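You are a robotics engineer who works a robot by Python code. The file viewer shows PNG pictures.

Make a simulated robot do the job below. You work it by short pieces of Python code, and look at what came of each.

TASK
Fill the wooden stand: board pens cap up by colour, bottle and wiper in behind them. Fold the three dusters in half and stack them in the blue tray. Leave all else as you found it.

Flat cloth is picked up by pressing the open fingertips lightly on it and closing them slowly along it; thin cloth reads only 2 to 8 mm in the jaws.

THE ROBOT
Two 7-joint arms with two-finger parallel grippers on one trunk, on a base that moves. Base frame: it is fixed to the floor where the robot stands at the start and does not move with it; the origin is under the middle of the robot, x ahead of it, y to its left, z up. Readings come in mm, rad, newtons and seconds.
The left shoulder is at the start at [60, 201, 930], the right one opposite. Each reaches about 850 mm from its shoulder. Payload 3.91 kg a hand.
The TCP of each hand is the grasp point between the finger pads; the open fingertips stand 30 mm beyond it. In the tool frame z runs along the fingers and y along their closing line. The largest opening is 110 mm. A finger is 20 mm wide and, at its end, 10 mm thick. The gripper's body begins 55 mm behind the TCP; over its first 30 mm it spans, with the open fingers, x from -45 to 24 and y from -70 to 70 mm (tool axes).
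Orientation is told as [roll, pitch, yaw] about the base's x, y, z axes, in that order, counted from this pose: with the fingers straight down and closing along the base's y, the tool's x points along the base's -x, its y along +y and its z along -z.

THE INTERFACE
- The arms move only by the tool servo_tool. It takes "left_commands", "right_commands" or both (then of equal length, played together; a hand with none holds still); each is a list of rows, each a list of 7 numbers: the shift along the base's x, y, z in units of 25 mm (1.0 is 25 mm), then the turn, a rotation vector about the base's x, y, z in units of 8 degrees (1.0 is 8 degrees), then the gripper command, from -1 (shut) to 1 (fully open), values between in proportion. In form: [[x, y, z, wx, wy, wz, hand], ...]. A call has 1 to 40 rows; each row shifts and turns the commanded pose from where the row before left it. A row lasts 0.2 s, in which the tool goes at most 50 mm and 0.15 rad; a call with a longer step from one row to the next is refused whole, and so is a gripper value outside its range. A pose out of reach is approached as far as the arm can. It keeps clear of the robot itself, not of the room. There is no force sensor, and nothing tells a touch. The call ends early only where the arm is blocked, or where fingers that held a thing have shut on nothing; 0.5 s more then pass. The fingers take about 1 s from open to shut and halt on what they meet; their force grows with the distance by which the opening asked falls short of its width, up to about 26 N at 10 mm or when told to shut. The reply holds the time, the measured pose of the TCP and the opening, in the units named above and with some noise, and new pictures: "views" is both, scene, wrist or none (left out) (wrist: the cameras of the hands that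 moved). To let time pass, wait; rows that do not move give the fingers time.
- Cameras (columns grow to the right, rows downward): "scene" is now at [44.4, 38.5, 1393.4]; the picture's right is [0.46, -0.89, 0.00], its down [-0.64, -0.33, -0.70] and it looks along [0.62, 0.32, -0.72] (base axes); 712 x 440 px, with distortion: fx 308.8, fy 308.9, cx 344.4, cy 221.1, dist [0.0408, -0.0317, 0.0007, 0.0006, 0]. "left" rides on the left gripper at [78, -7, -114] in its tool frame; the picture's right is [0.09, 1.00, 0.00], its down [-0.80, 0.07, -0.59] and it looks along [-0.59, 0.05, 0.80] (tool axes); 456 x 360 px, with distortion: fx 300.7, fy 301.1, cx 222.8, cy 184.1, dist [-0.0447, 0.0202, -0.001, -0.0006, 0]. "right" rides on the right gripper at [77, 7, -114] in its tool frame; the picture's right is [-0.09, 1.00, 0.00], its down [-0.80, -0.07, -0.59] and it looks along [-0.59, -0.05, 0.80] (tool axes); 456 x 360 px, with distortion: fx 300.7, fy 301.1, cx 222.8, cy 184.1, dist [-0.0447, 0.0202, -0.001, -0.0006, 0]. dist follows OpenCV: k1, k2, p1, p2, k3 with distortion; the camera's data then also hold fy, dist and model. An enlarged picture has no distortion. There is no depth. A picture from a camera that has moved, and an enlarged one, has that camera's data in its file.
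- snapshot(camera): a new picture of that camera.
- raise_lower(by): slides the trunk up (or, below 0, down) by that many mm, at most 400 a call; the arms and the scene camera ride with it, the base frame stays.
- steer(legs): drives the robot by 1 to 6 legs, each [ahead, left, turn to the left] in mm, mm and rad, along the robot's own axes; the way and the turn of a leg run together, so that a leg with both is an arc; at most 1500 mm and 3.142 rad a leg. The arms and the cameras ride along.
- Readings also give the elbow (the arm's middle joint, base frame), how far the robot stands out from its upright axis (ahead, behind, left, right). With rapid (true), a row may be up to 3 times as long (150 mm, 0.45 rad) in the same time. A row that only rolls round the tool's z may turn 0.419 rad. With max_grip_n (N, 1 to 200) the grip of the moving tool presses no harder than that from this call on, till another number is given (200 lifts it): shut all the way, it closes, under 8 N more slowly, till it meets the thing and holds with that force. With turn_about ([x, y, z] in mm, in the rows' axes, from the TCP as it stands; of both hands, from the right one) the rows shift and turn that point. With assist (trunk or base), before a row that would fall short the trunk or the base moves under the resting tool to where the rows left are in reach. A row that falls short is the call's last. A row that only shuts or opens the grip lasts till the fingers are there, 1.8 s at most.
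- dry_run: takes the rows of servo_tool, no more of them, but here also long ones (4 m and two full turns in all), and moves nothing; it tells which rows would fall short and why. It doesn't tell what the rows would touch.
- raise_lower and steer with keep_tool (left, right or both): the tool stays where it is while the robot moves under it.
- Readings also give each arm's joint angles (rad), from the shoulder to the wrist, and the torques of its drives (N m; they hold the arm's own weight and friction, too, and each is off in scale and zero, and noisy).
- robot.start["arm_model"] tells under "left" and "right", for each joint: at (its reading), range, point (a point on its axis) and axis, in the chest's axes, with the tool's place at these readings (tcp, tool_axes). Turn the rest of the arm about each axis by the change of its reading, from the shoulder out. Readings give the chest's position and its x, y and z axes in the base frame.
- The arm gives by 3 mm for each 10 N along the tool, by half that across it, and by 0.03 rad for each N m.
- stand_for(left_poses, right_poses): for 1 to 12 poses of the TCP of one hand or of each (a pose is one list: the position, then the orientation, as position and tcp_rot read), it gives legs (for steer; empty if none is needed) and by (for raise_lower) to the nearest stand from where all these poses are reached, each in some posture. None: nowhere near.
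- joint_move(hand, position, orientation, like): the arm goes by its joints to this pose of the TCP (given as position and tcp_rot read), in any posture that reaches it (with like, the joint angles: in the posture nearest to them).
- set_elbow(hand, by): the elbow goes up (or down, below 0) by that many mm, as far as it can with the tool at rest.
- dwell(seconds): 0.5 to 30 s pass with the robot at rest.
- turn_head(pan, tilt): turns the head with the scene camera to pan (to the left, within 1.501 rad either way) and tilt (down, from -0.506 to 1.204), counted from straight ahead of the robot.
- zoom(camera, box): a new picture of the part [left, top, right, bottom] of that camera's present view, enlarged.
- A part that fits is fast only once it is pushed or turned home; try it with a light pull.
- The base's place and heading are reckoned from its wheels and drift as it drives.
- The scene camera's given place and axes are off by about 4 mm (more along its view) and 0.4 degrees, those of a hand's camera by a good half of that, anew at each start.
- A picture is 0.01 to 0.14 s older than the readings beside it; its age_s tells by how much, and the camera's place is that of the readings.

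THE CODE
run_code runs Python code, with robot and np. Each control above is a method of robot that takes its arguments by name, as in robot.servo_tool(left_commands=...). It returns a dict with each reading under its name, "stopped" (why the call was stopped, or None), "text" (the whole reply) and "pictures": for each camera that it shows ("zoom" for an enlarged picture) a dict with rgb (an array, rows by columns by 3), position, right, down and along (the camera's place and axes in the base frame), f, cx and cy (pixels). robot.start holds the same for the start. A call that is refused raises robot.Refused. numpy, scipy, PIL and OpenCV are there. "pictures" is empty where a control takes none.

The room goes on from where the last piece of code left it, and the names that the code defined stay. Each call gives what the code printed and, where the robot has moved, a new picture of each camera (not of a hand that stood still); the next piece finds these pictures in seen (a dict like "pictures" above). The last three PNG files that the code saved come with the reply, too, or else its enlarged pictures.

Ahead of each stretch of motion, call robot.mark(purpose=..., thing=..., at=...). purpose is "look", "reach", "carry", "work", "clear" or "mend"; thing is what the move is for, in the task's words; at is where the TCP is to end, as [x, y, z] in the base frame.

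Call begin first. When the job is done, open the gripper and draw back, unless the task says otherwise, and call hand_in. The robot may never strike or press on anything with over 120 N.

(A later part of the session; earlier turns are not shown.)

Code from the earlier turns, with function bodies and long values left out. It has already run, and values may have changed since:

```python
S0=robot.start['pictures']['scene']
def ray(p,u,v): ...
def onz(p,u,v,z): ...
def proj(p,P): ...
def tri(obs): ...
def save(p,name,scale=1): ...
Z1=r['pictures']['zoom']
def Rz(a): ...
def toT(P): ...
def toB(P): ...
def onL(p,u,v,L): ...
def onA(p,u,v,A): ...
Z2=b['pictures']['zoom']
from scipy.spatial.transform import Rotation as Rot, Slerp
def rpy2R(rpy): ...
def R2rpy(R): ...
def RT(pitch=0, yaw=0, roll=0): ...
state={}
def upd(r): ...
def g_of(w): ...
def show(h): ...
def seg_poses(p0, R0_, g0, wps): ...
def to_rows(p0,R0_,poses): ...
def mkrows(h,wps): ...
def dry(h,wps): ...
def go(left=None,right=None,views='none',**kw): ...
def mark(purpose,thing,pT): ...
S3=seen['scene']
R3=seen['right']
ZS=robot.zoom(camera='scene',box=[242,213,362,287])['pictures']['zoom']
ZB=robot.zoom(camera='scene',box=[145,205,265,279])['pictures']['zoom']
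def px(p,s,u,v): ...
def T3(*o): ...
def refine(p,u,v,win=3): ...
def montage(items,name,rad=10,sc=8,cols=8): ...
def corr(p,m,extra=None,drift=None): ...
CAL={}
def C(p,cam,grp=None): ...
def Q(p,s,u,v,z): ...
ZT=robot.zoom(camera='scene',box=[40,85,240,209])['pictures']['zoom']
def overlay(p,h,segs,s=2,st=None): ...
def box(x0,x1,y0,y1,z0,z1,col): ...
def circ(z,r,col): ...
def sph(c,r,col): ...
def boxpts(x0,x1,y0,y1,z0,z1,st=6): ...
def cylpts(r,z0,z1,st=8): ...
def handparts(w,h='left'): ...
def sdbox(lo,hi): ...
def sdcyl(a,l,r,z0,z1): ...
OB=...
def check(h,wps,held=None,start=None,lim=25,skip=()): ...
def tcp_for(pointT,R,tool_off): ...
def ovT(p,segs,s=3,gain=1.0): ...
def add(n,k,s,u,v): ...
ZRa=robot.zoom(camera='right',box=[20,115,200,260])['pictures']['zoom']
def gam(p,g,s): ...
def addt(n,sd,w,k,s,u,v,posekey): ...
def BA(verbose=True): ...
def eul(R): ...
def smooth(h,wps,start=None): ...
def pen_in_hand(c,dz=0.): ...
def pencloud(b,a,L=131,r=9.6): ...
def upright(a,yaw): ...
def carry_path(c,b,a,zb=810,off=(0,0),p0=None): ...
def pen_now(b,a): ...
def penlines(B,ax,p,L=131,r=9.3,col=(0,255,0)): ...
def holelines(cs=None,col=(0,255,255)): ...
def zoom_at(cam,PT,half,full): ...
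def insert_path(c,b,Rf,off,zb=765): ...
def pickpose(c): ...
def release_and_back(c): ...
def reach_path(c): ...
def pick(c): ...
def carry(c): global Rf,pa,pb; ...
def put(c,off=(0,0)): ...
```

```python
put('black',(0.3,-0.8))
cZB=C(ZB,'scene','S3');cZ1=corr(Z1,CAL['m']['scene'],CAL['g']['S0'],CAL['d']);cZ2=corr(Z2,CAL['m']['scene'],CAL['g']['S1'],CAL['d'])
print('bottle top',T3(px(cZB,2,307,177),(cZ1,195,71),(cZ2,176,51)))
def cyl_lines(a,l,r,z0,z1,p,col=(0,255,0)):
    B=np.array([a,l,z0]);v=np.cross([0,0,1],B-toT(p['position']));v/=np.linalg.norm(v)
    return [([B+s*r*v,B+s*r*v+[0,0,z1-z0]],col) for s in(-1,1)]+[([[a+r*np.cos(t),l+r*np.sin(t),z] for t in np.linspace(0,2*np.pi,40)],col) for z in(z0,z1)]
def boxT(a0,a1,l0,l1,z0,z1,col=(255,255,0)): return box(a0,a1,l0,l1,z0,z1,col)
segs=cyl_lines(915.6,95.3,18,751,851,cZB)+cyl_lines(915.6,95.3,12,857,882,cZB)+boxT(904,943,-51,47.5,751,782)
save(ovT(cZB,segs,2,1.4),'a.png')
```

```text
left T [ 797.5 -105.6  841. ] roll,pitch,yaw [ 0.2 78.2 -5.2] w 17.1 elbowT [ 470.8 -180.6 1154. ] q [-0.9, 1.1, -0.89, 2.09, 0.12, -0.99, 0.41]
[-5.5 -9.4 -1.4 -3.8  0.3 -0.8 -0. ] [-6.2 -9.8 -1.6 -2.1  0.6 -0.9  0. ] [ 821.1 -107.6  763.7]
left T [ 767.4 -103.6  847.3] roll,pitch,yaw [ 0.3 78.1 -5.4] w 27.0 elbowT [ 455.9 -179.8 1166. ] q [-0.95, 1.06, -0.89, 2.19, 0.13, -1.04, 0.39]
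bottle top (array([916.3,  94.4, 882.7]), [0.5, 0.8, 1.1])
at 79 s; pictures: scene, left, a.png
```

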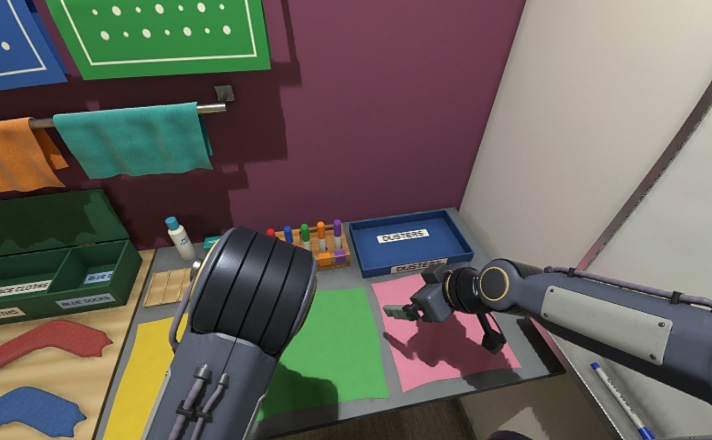

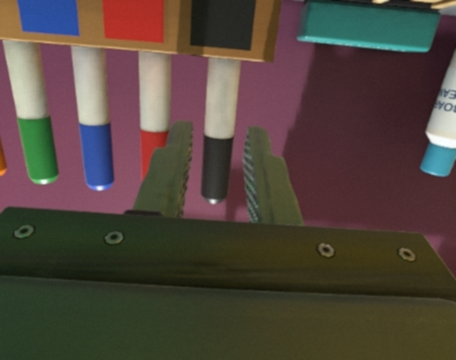

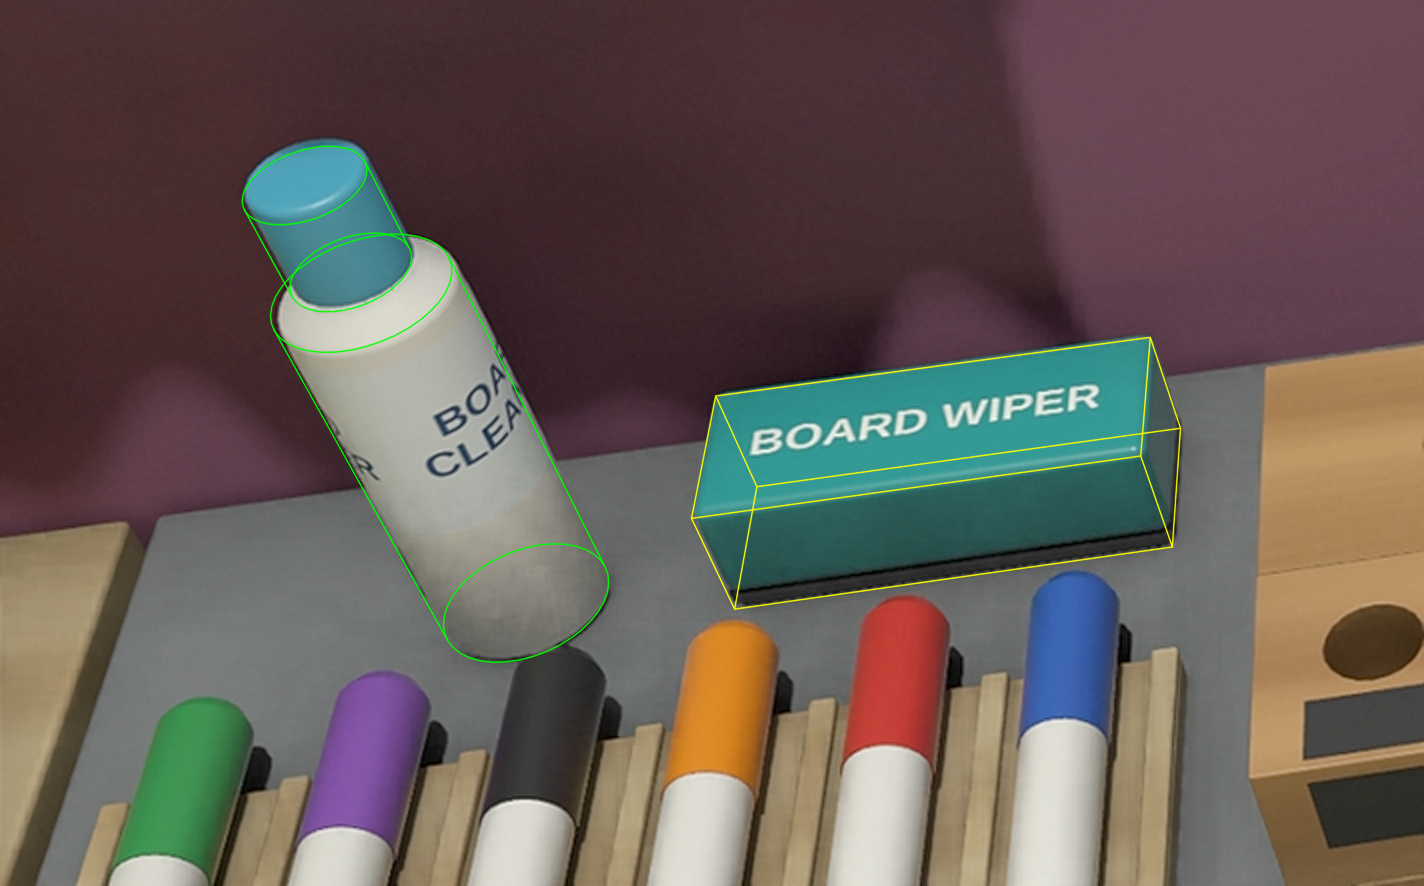

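```python
cZS=C(ZS,'scene','S3');BH=CAL['X']['st_bottle'][:2].copy()
segs=[([[BH[0]+19.5*np.cos(t),BH[1]+19.5*np.sin(t),z] for t in np.linspace(0,2*np.pi,40)],col) for z,col in((800,(0,255,255)),(770,(255,0,0)),(760.5,(0,255,0)))]
im=ovT(cZS,segs,4,2.2);save(im[480:1000,480:1000],'a.png')
print('bracket',T3(px(C(ZT,'scene','S3'),2,1253,16),(corr(S0,CAL['m']['scene'],CAL['g']['S0'],CAL['d']),422.5,26.5)))
cR3=C(R3,'right','R3');cZRa=C(ZRa,'right','R3')
print('table back edge',Q(cZRa,1.5,590,138,751),Q(cZS,2,60,275,751),Q(cZS,2,1250,110,751))
BOT=np.array([916.3,94.4]);Rb=RT(38,0)
gb=tcp_for([BOT[0],BOT[1],873],Rb,[0,0,21]);print(gb)
OB.update(bottle=sdcyl(*BOT,18,750,853),bcap=sdcyl(*BOT,12,850,883),wiper=sdbox([904,-52,750],[944,47.5,783]))
zb_=toT(Rb[:,2])
wp1=[dict(p=[795,10,890],R=RT(55,0),g=g_of(48)),dict(p=gb-zb_*40+[-8,0,0],R=Rb,v=25)]
sm=smooth('left',wp1);e=check('left',sm);e=check('left',[dict(p=gb,v=15)],start=e)
bb=Rb.T@(toB([*BOT,751])-toB(gb));ba=Rb.T@np.array([0,0,1.])
Rb2=RT(38,-8)
pf=tcp_for([*BH,810],Rb2,bb)
wp2=[dict(p=gb+[-5,0,15],v=18),dict(p=gb+[-32,-35,58],R=RT(38,-2),v=36),dict(p=pf+[0,50,8],R=Rb2,v=36),dict(p=pf,v=14)]
e['w']=23;e['g']=-1
e=check('left',smooth('left',wp2,e),start=e,held=pencloud(bb,ba,100,18),skip=('bottle','bcap'))
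e['w']=40
e=check('left',[dict(p=pf-[0,0,49],v=15)],start=e,held=pencloud(bb,ba,100,18),skip=('bottle','bcap','stand'))
dry('left',wp1+[dict(p=gb)]+wp2+[dict(p=pf-[0,0,49])]);
```

```text
bracket (array([ 971.2,  -87.4, 1171.9]), [0.4, 0.4])
table back edge [ 960.9 -320.9  751. ] [961.6 -56.7 751. ] [ 962.7 -357.   751. ]
[903.4  94.4 889.5]
7 rows; {'tips/pen_red': (19.5, 1), 'tips/pen_black': (9.7, 1)}
4 rows; {'tips/bcap': (12.0, 3), 'body/towel': (24.1, 2), 'tips/bottle': (9.1, 4), 'fingers/bcap': (16.5, 4)}
10 rows; {'body/towel': (8.3, 5), 'held/table': (3.9, 1), 'held/wiper': (19.8, 3), 'held/stand': (10.0, 10)}
4 rows; {'fingers/pen_red': (11.9, 4), 'fingers/pen_blue': (16.5, 4), 'held/table': (8.5, 4), 'fingers/pen_black': (16.6, 4), 'tips/pen_red': (21.7, 4)}
every row is in reach
at 79 s; pictures: scene, a.png
```

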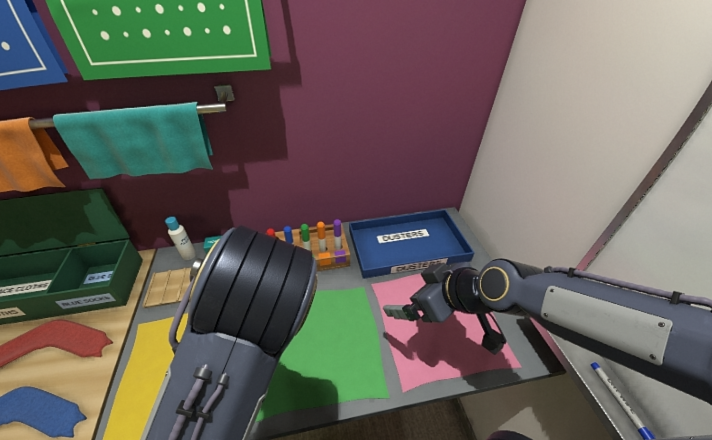

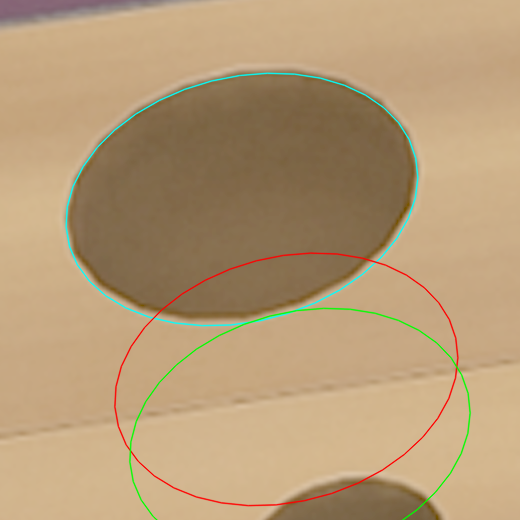

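```python
wp1=[dict(p=[785,0,888],R=RT(56,0),g=g_of(48)),dict(p=gb-zb_*38+[-6,0,0],R=Rb,v=25)]
sm=smooth('left',wp1);check('left',sm)
mark('reach','bottle',gb)
rr=go(left=sm)
Ln=robot.snapshot(camera='left')['pictures']['left']
z1=robot.zoom(camera='left',box=[0,0,320,253])['pictures']['zoom'];c1=C(z1,'left');ZBo=z1
segs=cyl_lines(*BOT,18,751,851,c1)+cyl_lines(*BOT,12,857,882.7,c1)+boxT(904.5,943.5,-51.5,46.5,751,783)
save(ovT(c1,segs,3,1.6),'a.png')
```

```text
7 rows; {'tips/pen_red': (19.7, 1), 'tips/pen_black': (10.5, 1), 'tips/bcap': (24.9, 7), 'body/towel': (24.6, 7)}
left T [873.8  95.4 919.9] roll,pitch,yaw [-0.3 38.   0.4] w 48.0 elbowT [ 455.5  103.1 1195. ] q [0.09, 0.55, -0.01, 1.38, -0.41, 0.54, 0.06]
at 81 s; pictures: scene, left, a.png
```

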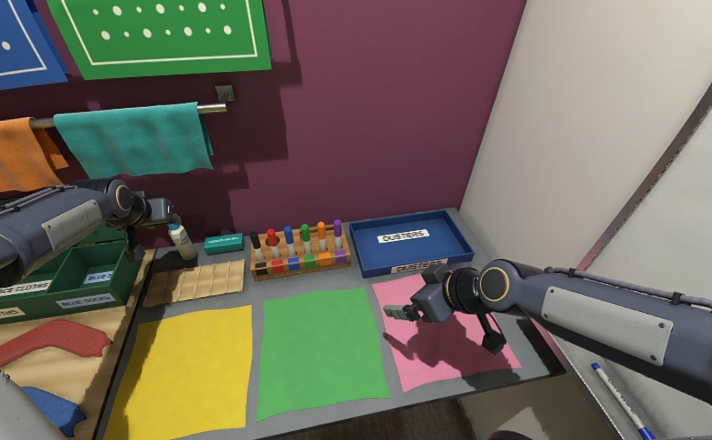

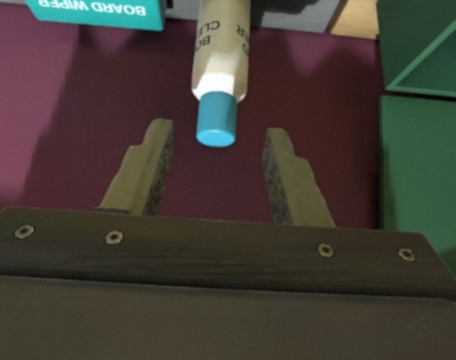

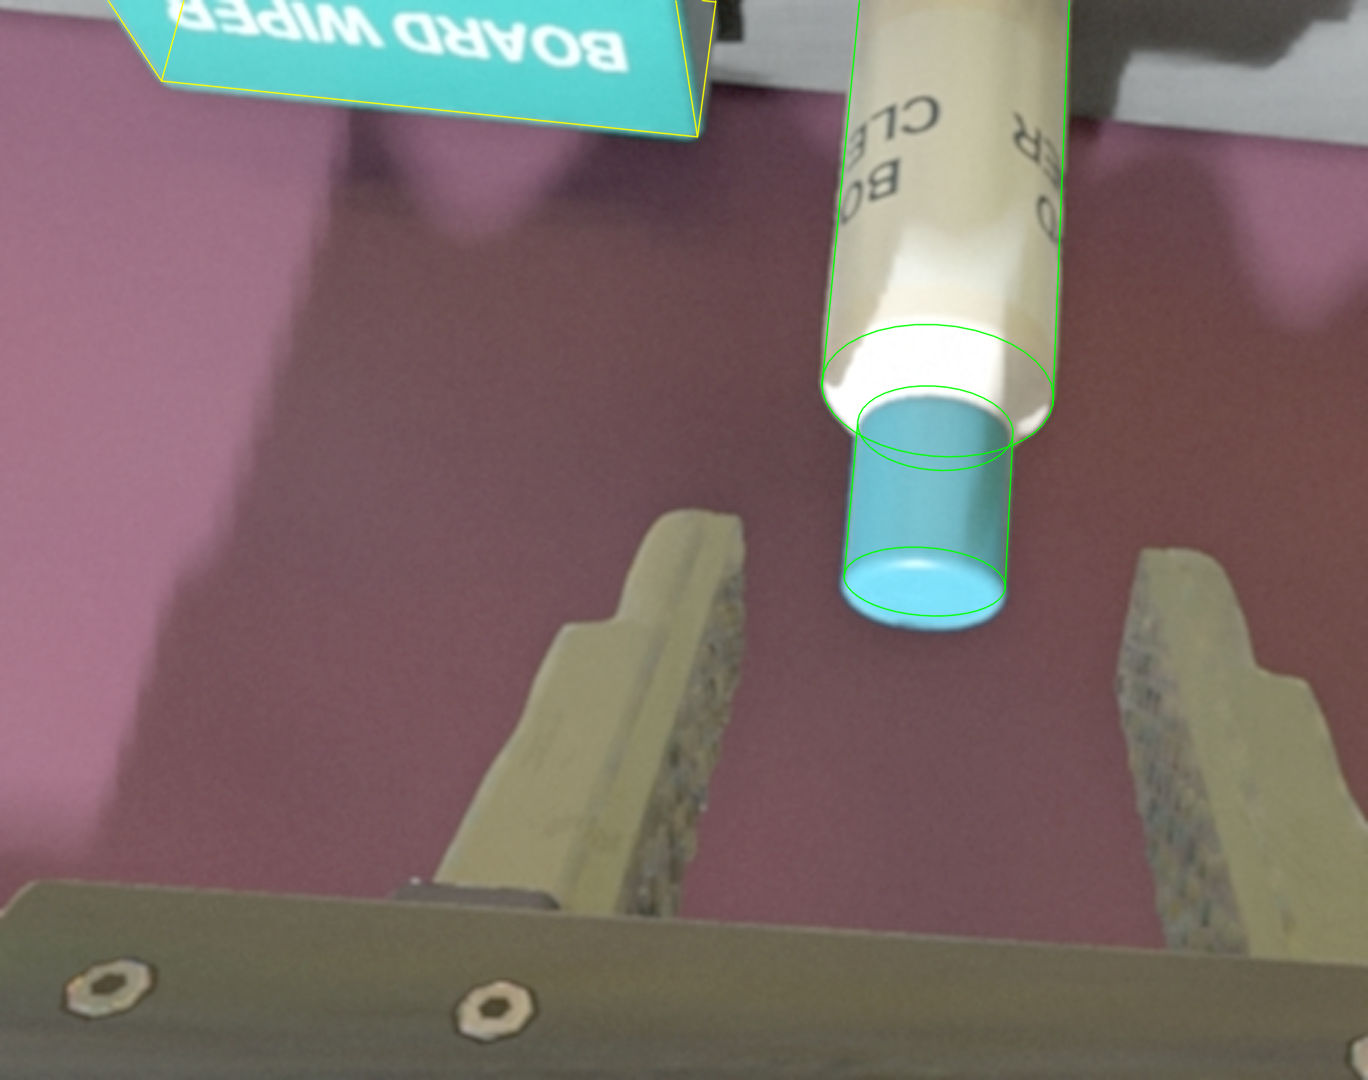

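```python
gb=gb+[0,0,1.5]
rr=go(left=[dict(p=gb-zb_*14,R=Rb,v=25),dict(p=gb,v=8),dict(g=-1,n=1)],max_grip_n=22)
s=state['left'];bb=s['R'].T@(toB([*BOT,752.5])-s['p']);ba=s['R'].T@np.array([0,0,1.]);print(bb,ba*100)
```

```text
left T [903.8  95.  890.3] roll,pitch,yaw [ 0.2 38.2 -0.3] w 23.1 elbowT [ 487.4  101.7 1172. ] q [0.1, 0.67, -0.01, 1.28, -0.41, 0.51, 0.04]
[ 75.4  -1.  116. ] [-61.9   0.3 -78.6]
at 83 s; pictures: scene, left
```

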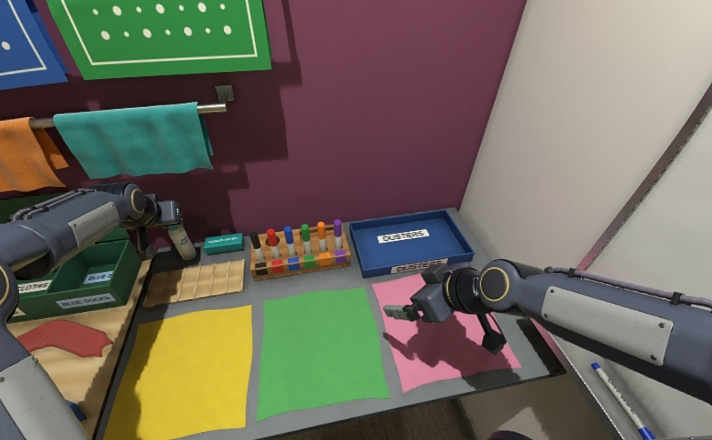

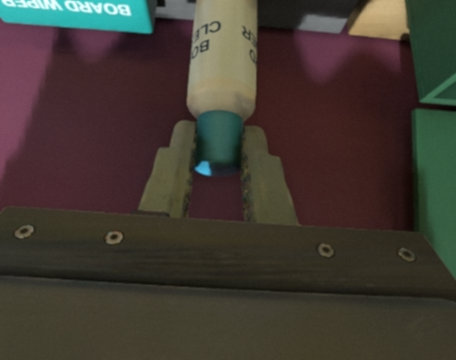

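```python
bb[1]=0;ba[1]=0;ba/=np.linalg.norm(ba)
Rb2=RT(38,-8);Rb2=Rot.from_rotvec(np.cross(Rb2@ba,[0,0,1.])).as_matrix()@Rb2
BH=BH+[0.4,0]
pf=tcp_for([*BH,810],Rb2,bb);p0=toT(state['left']['p'])
wp2=[dict(p=p0+[-7,0,15],v=18),dict(p=p0+[-38,-35,54],R=RT(38,-2),v=36),dict(p=pf+[0,50,6],R=Rb2,v=34),dict(p=pf,v=12)]
sm=smooth('left',wp2);check('left',sm,held=pencloud(bb,ba,100,18),skip=('bottle','bcap'))
mark('carry','bottle',pf-[0,0,48])
rr=go(left=sm)
B,ax=pen_now(bb,ba);print(B,ax*100,BH)
Rn=robot.snapshot(camera='right')['pictures']['right']
z1=zoom_at('right',B+[0,0,8],40,Rn);z2=zoom_at('scene',B+[0,0,45],60,S3)
c1=C(z1,'right','R3');c2=C(z2,'scene','S3')
hl=[([[BH[0]+19.5*np.cos(t),BH[1]+19.5*np.sin(t),800] for t in np.linspace(0,2*np.pi,40)],(0,255,255))]
save(ovT(c1,cyl_lines(B[0],B[1],18,B[2],B[2]+100,c1)+hl,2,1.3),'a.png');save(ovT(c2,cyl_lines(B[0],B[1],18,B[2],B[2]+100,c2)+hl,2,1.3),'b.png')
z3=robot.zoom(camera='left',box=[100,0,350,197])['pictures']['zoom'];c3=C(z3,'left')
save(ovT(c3,cyl_lines(B[0],B[1],18,B[2],B[2]+100,c3)+hl,2,1.3),'c.png')
```

```text
10 rows; {'held/table': (5.3, 1), 'body/towel': (9.5, 7), 'held/wiper': (20.9, 3), 'held/stand': (10.0, 10)}
left T [ 865.2 -136.4  947.9] roll,pitch,yaw [-0.  37.8 -7.7] w 23.1 elbowT [ 468.4    1.3 1211. ] q [-0.43, 0.66, -0.12, 1.37, -0.57, 0.62, 0.47]
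[ 876.6 -137.9  810. ] [  0.7  -0.1 100. ] [ 876.7 -137.2]
at 85 s; pictures: scene, left, a.png, b.png, c.png
```

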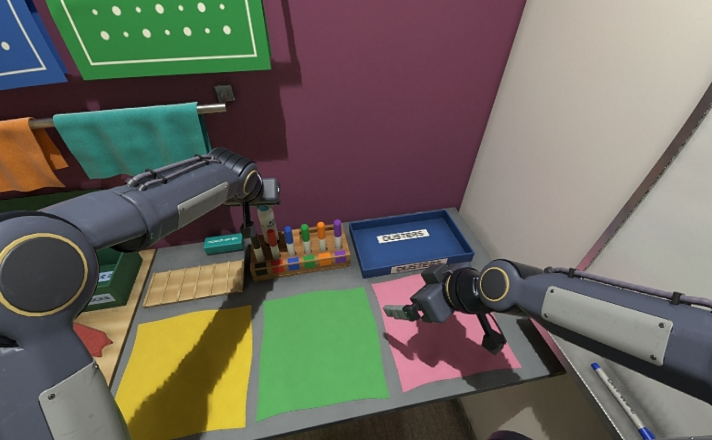

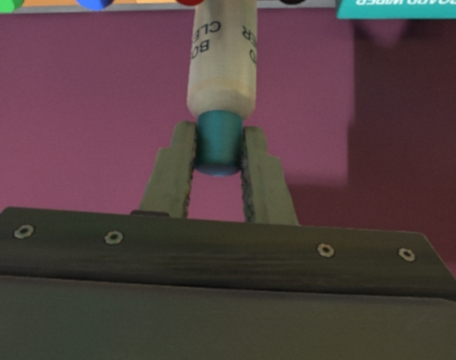

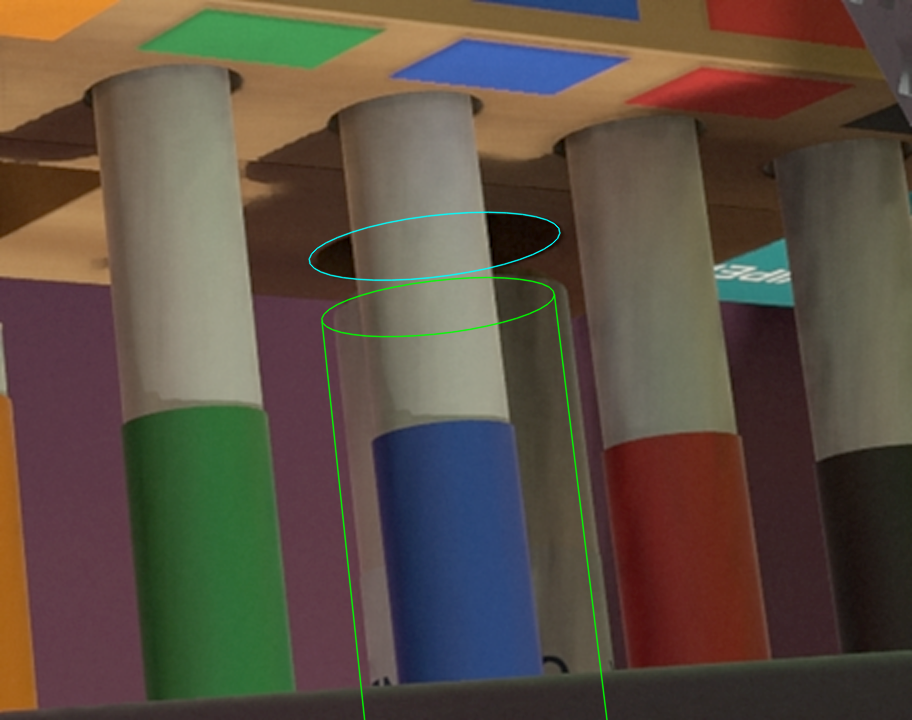

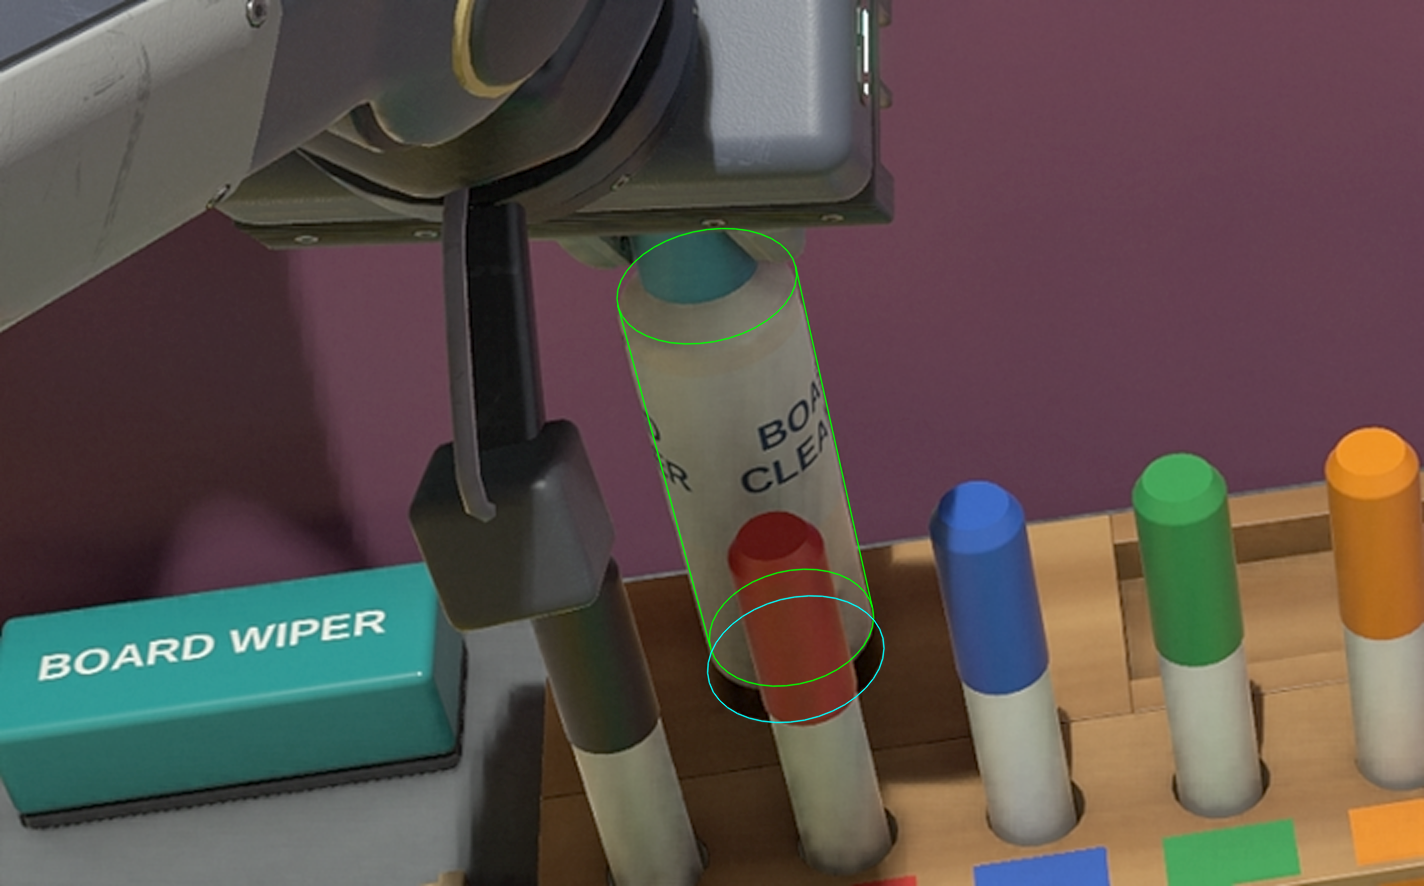

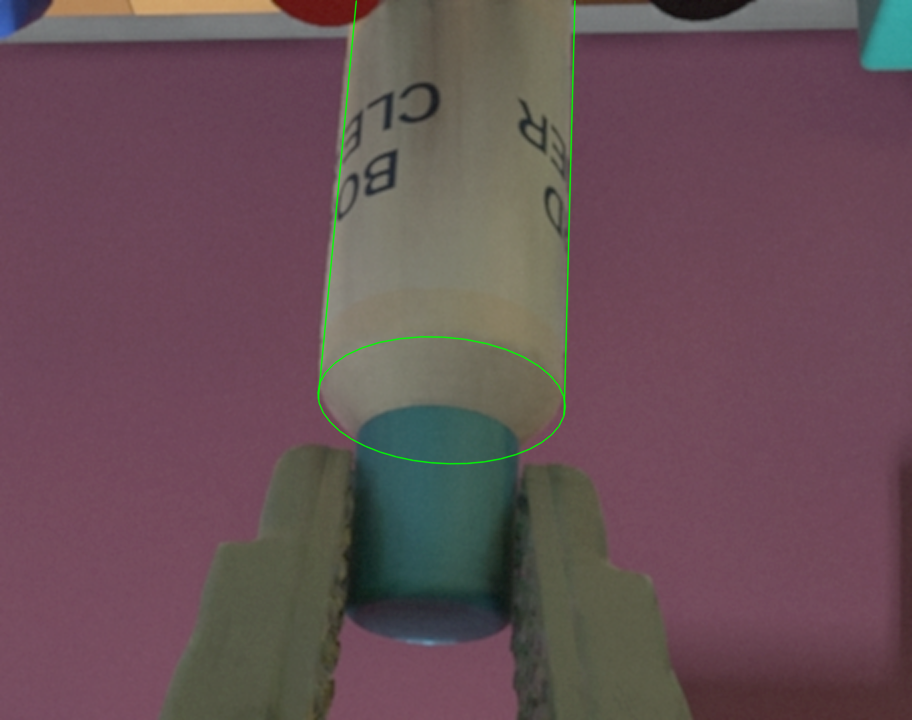

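```python
offb=np.array([2.0,-0.7])
rr=go(left=[dict(p=tcp_for([*(BH+offb),802.5],Rb2,bb),R=Rb2,n=2)])
B,ax=pen_now(bb,ba);print(B,ax*100,BH,state['left']['tq'])
z1=zoom_at('right',B+[0,0,8],38,Rn);z2=zoom_at('scene',B+[0,0,10],60,S3)
c1=C(z1,'right','R3');c2=C(z2,'scene','S3')
save(ovT(c1,cyl_lines(*BH,18,B[2],B[2]+100,c1)[:2]+hl,3,1.8),'a.png');save(ovT(c2,cyl_lines(*BH,18,B[2],B[2]+100,c2)[:3],4,1.8)[500:1300,1000:1900],'b.png')
```

```text
left T [ 865.8 -136.2  940.2] roll,pitch,yaw [ 0.  38.4 -8.2] w 23.1 elbowT [ 470.6    1.4 1210. ] q [-0.42, 0.66, -0.12, 1.39, -0.58, 0.59, 0.48]
[ 878.6 -138.1  802.4] [ -0.3   0.  100. ] [ 876.7 -137.2] [ -6.9 -12.    1.9  -6.3  -0.1  -0.7   0.1]
at 86 s; pictures: scene, left, a.png, b.png
```

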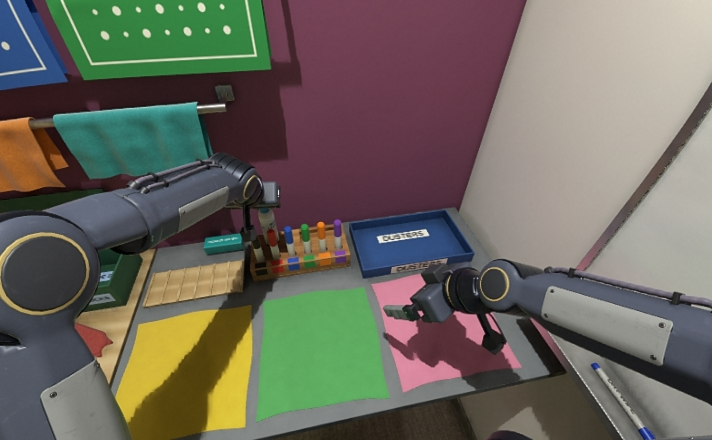

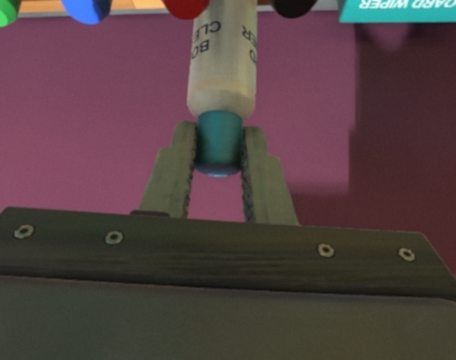

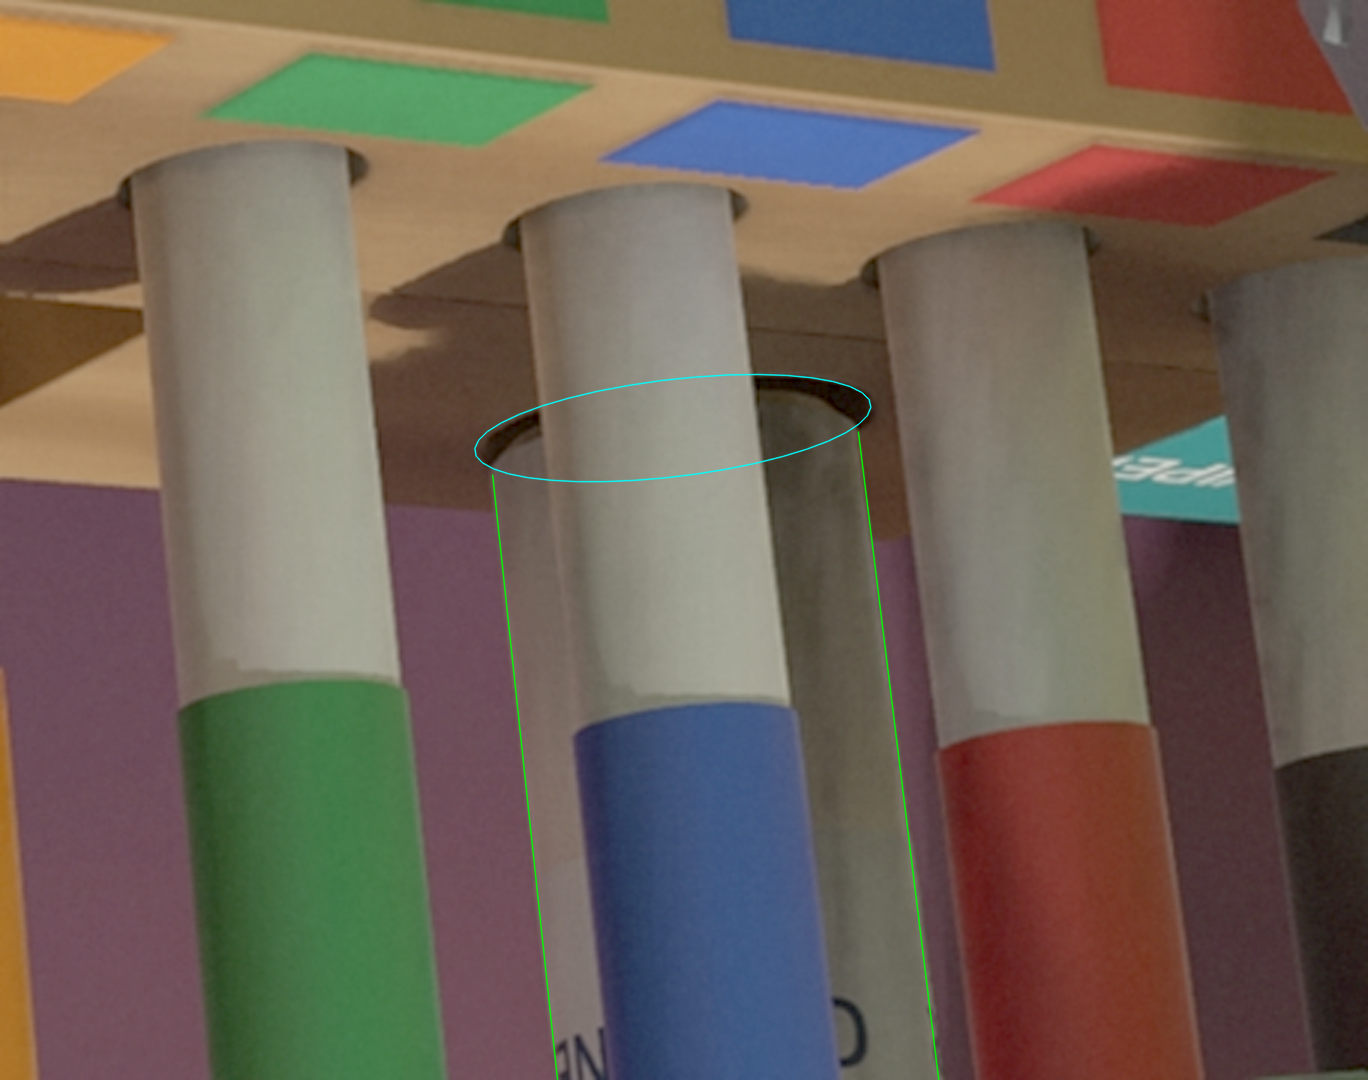

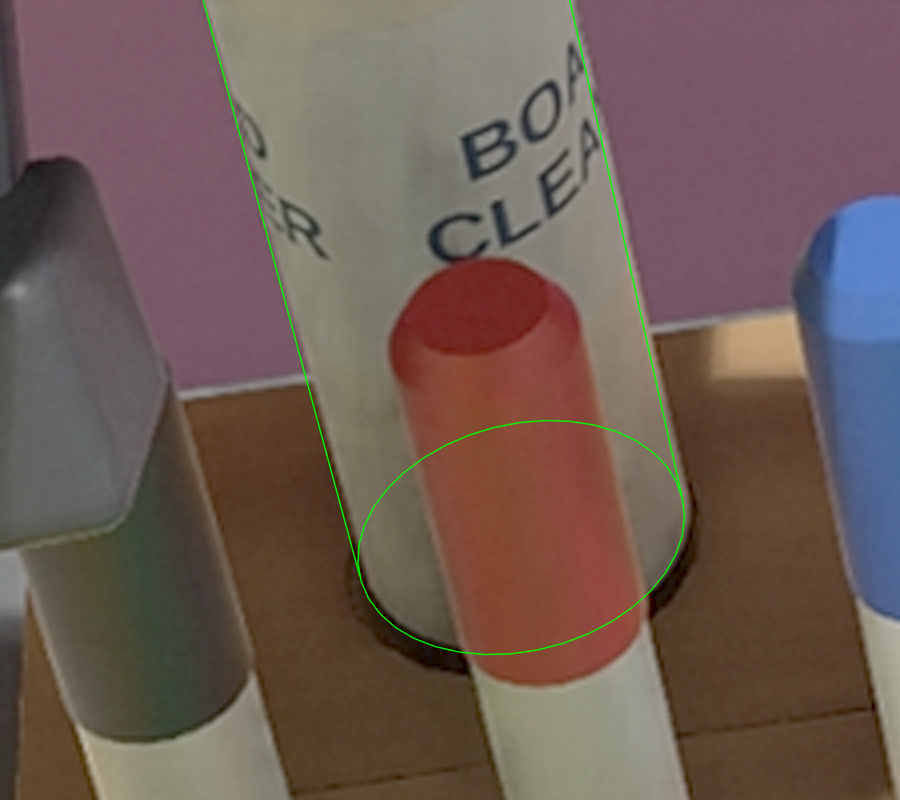

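```python
offb=np.array([2.0,-0.4]);tq0=state['left']['tq'].copy()
rr=go(left=[dict(p=tcp_for([*(BH+offb),795],Rb2,bb),R=Rb2,n=2),dict(p=tcp_for([*(BH+offb),762.5],Rb2,bb),n=3)])
print(pen_now(bb,ba),tq0,state['left']['tq'])
OB.update(bottle=sdcyl(*BH,18,750,863),bcap=sdcyl(*BH,12,850,893),wall=sdbox([963,-900,0],[1100,900,2000]))
WC=np.array([924.3,-2.5]);Rw=RT(19,0)
gw=tcp_for([WC[0]+6,WC[1],767.5+ (10*np.sin(np.radians(19)))],Rw,[0,0,30]);print(gw)
p0=toT(state['left']['p']);z_=toT(state['left']['R'][:,2])
wpa=[dict(g=g_of(42),n=1),dict(p=p0+[-8,0,14],n=1),dict(p=p0+[-18,4,36],n=1)]
e=check('left',wpa)
wpb=[dict(p=[852,-60,925],R=RT(32,-3),g=1),dict(p=gw+[-42,-2,52],R=RT(25,0),v=30),dict(p=gw+[-22,0,26],R=RT(22,0),v=18)]
e=check('left',smooth('left',wpb,e),start=e)
e=check('left',[dict(p=gw,R=Rw,v=12)],start=e)
wcl=(Rw.T@(toB(boxpts(904.5,944,-51.5,46.5,752,784).T).T-toB(gw)).T).T
wb=Rw.T@(toB([*WC,752])-toB(gw))
SL=np.array([877.1,-261.9]);Rw2=RT(14,0.2)
pf=tcp_for([*SL,808],Rw2,wb);print(pf)
wpc=[dict(p=gw+[-12,0,14],R=RT(22,0),v=18),dict(p=gw+[-48,-3,70],R=RT(29,0),v=40),dict(p=[858,-50,942],R=RT(28,0)),dict(p=[866,-140,955],R=RT(22,0)),dict(p=[876,-235,935],R=RT(16,0)),dict(p=pf+[0,0,22],R=Rw2,v=25),dict(p=pf,v=12)]
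e['w']=97;sm=smooth('left',wpc,e)
e=check('left',sm,start=e,held=wcl,skip=('wiper',))
e['w']=110;e=check('left',[dict(p=pf-[0,0,17],v=8)],start=e,held=wcl,skip=('wiper',))
dry('left',wpa+wpb+[dict(p=gw,R=Rw)]+[dict(w,n=1) for w in wpc]+[dict(p=pf-[0,0,17])]);
```

```text
left T [ 866.6 -136.1  900.2] roll,pitch,yaw [ 0.  38.5 -8.2] w 23.1 elbowT [ 482.    -7.6 1201. ] q [-0.43, 0.71, -0.17, 1.45, -0.61, 0.48, 0.53]
(array([ 879.7, -138. ,  762.5]), array([-0.,  0.,  1.])) [ -6.9 -12.    1.9  -6.3  -0.1  -0.7   0.1] [ -6.9 -11.8   1.9  -6.3  -0.1  -0.5   0. ]
[920.5  -2.5 799.1]
3 rows; {'tips/bottle': (7.9, 1), 'tips/bcap': (7.5, 2), 'tips/pen_red': (22.7, 2), 'fingers/bcap': (13.2, 1), 'fingers/pen_blue': (17.5, 1), 'fingers/pen_red': (14.9, 1), 'fingers/pen_black': (19.2, 1)}
6 rows; {'tips/pen_blue': (23.1, 1), 'tips/bcap': (6.3, 2), 'tips/pen_red': (22.6, 2), 'tips/pen_black': (18.9, 3), 'fingers/pen_black': (11.8, 3), 'tips/bottle': (24.0, 3), 'body/pen_black': (24.6, 5), 'tips/stand': (15.2, 6), 'tips/wiper': (12.2, 6), 'body/towel': (23.0, 6), 'wrist/towel': (17.1, 6), 'fingers/stand': (21.4, 6)}
3 rows; {'tips/wiper': (5.0, 3), 'tips/stand': (15.5, 2), 'fingers/stand': (9.5, 3), 'wrist/towel': (10.9, 2), 'fingers/wiper': (12.0, 3), 'tips/table': (15.0, 3), 'tips/wall': (23.2, 3), 'body/wall': (23.4, 3)}
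[ 877.5 -261.9  855.3]
14 rows; {'tips/table': (19.2, 1), 'tips/stand': (21.6, 3), 'fingers/stand': (16.0, 1), 'wrist/towel': (12.7, 1), 'held/table': (3.5, 1), 'held/wall': (21.9, 1), 'body/towel': (2.9, 7), 'held/pen_black': (18.5, 7), 'tips/bcap': (20.3, 10), 'held/bcap': (6.9, 10), 'held/pen_red': (21.9, 7), 'held/pen_green': (24.6, 11), 'held/pen_blue': (24.7, 11), 'held/pen_orange': (24.4, 11), 'held/pen_purple': (24.8, 14), 'fingers/pen_purple': (18.9, 14), 'fingers/pen_blue': (20.5, 14), 'held/stand': (6.3, 14), 'fingers/pen_green': (21.7, 14), 'body/pen_purple': (17.2, 14), 'body/pen_orange': (17.3, 14), 'body/pen_green': (17.3, 14), 'body/pen_blue': (17.8, 14)}
3 rows; {'tips/stand': (6.7, 3), 'fingers/pen_purple': (16.6, 3), 'fingers/pen_green': (21.8, 3), 'fingers/pen_blue': (15.2, 3), 'body/pen_purple': (7.0, 3), 'body/pen_orange': (7.2, 3), 'body/pen_green': (7.3, 3), 'body/pen_blue': (8.2, 3), 'held/stand': (-10.7, 3), 'held/pen_purple': (24.8, 2), 'held/pen_orange': (24.9, 2), 'held/pen_green': (24.9, 1), 'tips/tray': (24.1, 3)}
every row is in reach
at 88 s; pictures: scene, left
```

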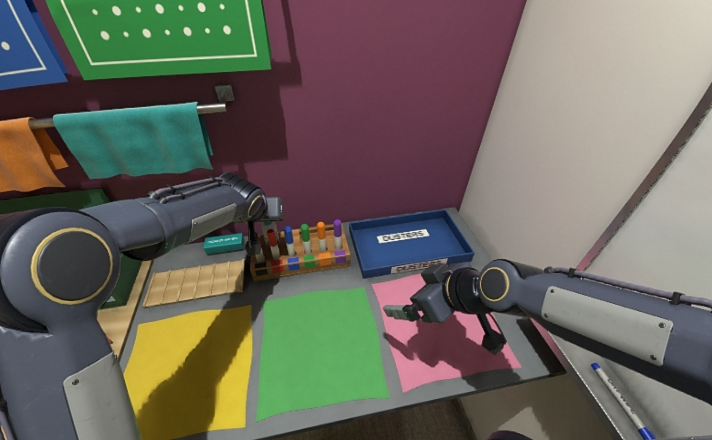

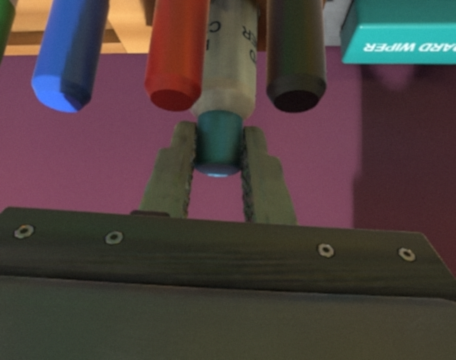

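```python
Rw=RT(17,0)
gw=tcp_for([WC[0]+6,WC[1],767.0+(10*np.sin(np.radians(17)))],Rw,[0,0,30]);print(gw)
wpa=[dict(g=g_of(42),n=1),dict(p=p0+[-6,0,16],n=1),dict(p=p0+[-15,6,40],n=1)]
e=check('left',wpa,lim=12)
wpb=[dict(p=[850,-50,934],R=RT(32,-3),g=1),dict(p=gw+[-46,-1,56],R=RT(25,0),v=30),dict(p=gw+[-24,0,26],R=RT(21,0),v=18)]
e=check('left',smooth('left',wpb,e),start=e,lim=15)
e=check('left',[dict(p=gw,R=Rw,v=12)],start=e,lim=15)
mark('clear','bottle',p0+[-15,6,40]);rr=go(left=wpa)
mark('reach','wiper',gw);rr=go(left=smooth('left',wpb))
z1=robot.zoom(camera='left',box=[60,0,400,268])['pictures']['zoom'];c1=C(z1,'left')
save(ovT(c1,boxT(904.5,944,-51.5,46.5,752,784),3,1.6),'a.png')
```

```text
[921.5  -2.5 798.6]
3 rows; {'tips/bottle': (7.9, 1), 'tips/bcap': (7.8, 2)}
7 rows; {'tips/wiper': (12.3, 7)}
3 rows; {'tips/wiper': (5.0, 3), 'wrist/towel': (6.6, 2), 'fingers/stand': (9.5, 3), 'fingers/wiper': (12.0, 3), 'tips/table': (14.5, 3)}
left T [ 851.6 -130.1  940.5] roll,pitch,yaw [ 0.  38.4 -8.2] w 42.0 elbowT [ 458.6    6.4 1217. ] q [-0.44, 0.62, -0.14, 1.46, -0.59, 0.56, 0.49]
left T [896.8  -1.8 824.6] roll,pitch,yaw [ 0.3 20.9  0.1] w 110.1 elbowT [ 538.8   45.7 1140. ] q [-0.08, 0.88, -0.05, 1.14, -0.43, 0.81, 0.23]
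at 92 s; pictures: scene, left, a.png
```

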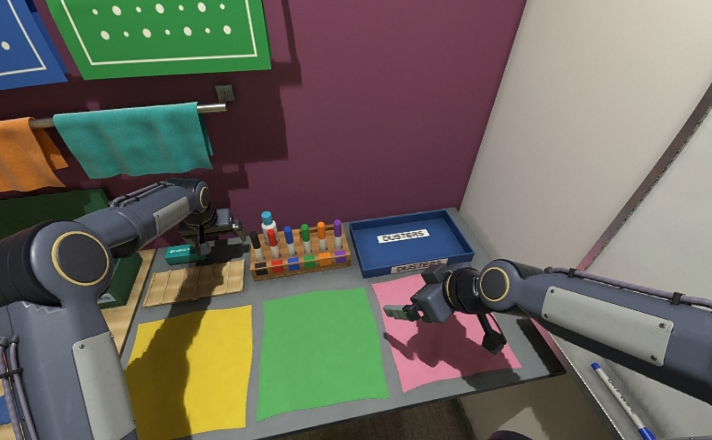

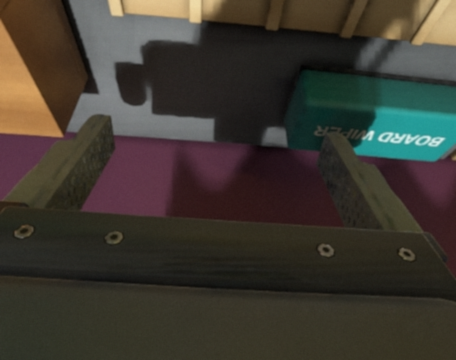

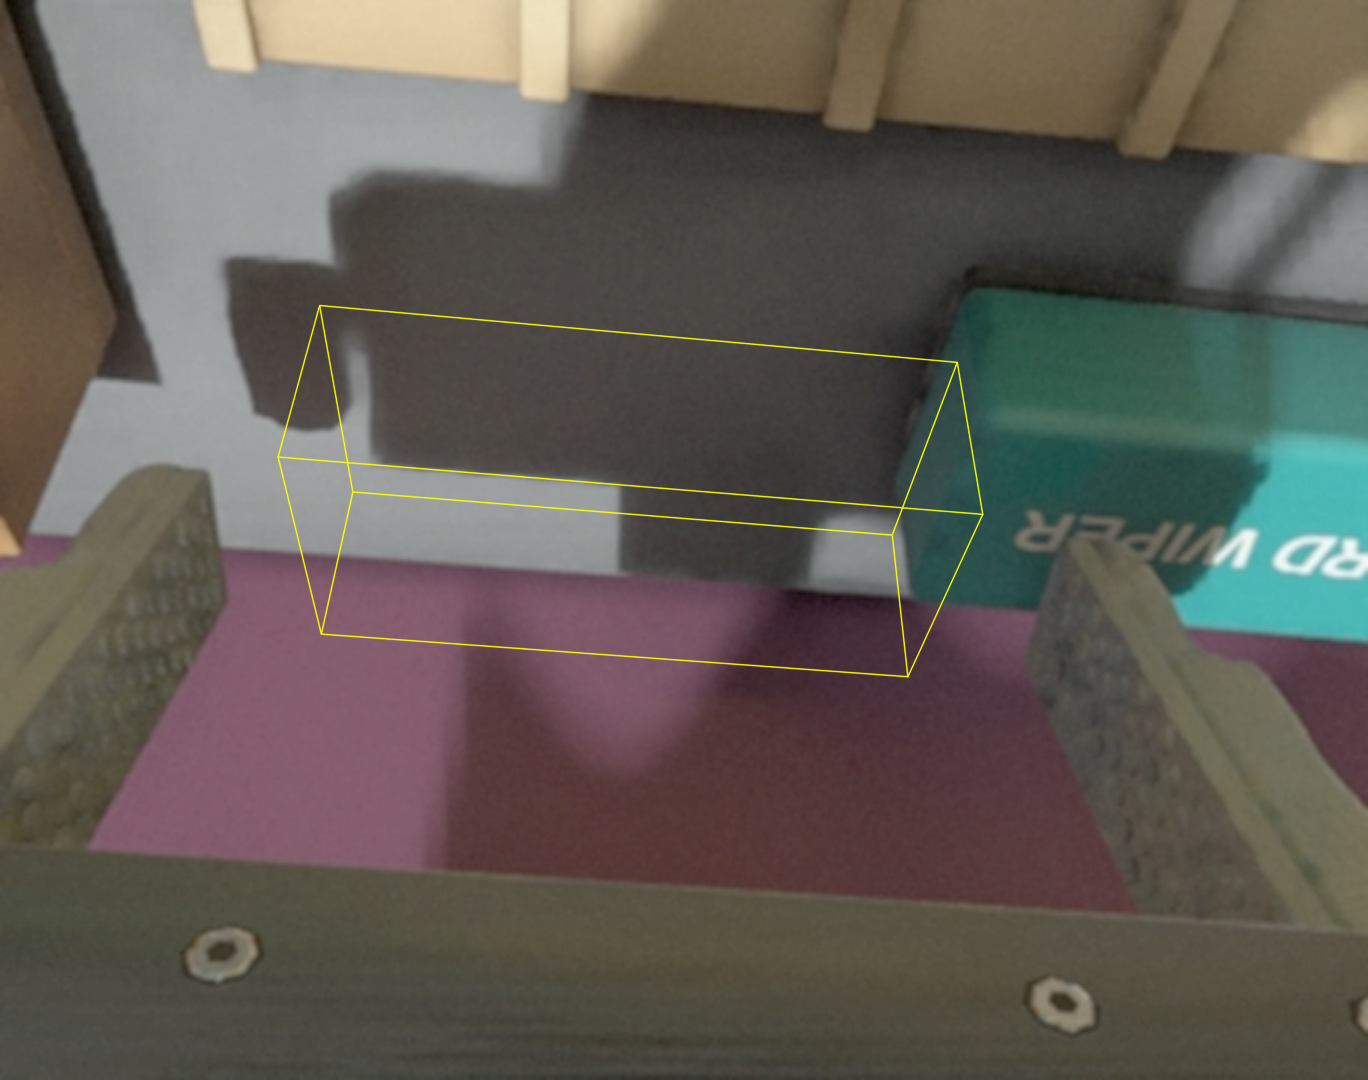

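```python
print(rr['text'])
r_=robot.snapshot(camera='left');Ln=r_['pictures']['left']
ZW1=robot.zoom(camera='left',box=[266,40,456,190])['pictures']['zoom']
ZW2=robot.zoom(camera='scene',box=[130,215,250,289])['pictures']['zoom']
ZW3=robot.zoom(camera='scene',box=[230,195,380,288])['pictures']['zoom']
save(gam(ZW1,1.6,3),'a.png');save(gam(ZW2,1.6,2),'b.png');save(ovT(C(ZW3,'scene','S3'),holelines()+hl,2,1.2),'c.png')
```

```text
time_s: 91.3
left_position: [828.8, 342.6, 824.6]
left_tcp_rot: [0.005, -0.365, 0.396]
left_width: 110.1
left_joint angles: [-0.08, 0.878, -0.054, 1.136, -0.429, 0.808, 0.227]
left_joint torques: [-8.35, -13.99, 1.93, -5.33, -0.02, -0.45, 0.07]
left_elbow: [480.0, 249.0, 1140.0]
right_position: [705.7, -162.6, 899.8]
right_tcp_rot: [0.002, -0.702, 0.916]
right_width: 110.1
right_joint angles: [-0.377, -0.209, -0.456, 2.4, -0.005, 0.335, -0.712]
right_joint torques: [-1.23, -0.18, 1.19, -5.87, 0.21, -0.59, -0.02]
right_elbow: [419.0, -426.0, 1232.0]
left joints allow a turn about the tool's z of: [3.491, -3.491]
trunk travel left (down, up): [-374.0, 216.0]
robot x, y, heading: [289.9, -115.0, 0.406]
stands out: [700.0, 290.0, 320.0, 410.0]
chest position: [290.6, -112.0, 929.7]
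chest axes: [[0.9178, 0.397, -0.0016], [-0.397, 0.9178, 0.0003], [0.0016, 0.0004, 1.0]]
head pan, tilt: [-0.201, 0.752]
at 92 s; pictures: a.png, b.png, c.png
```

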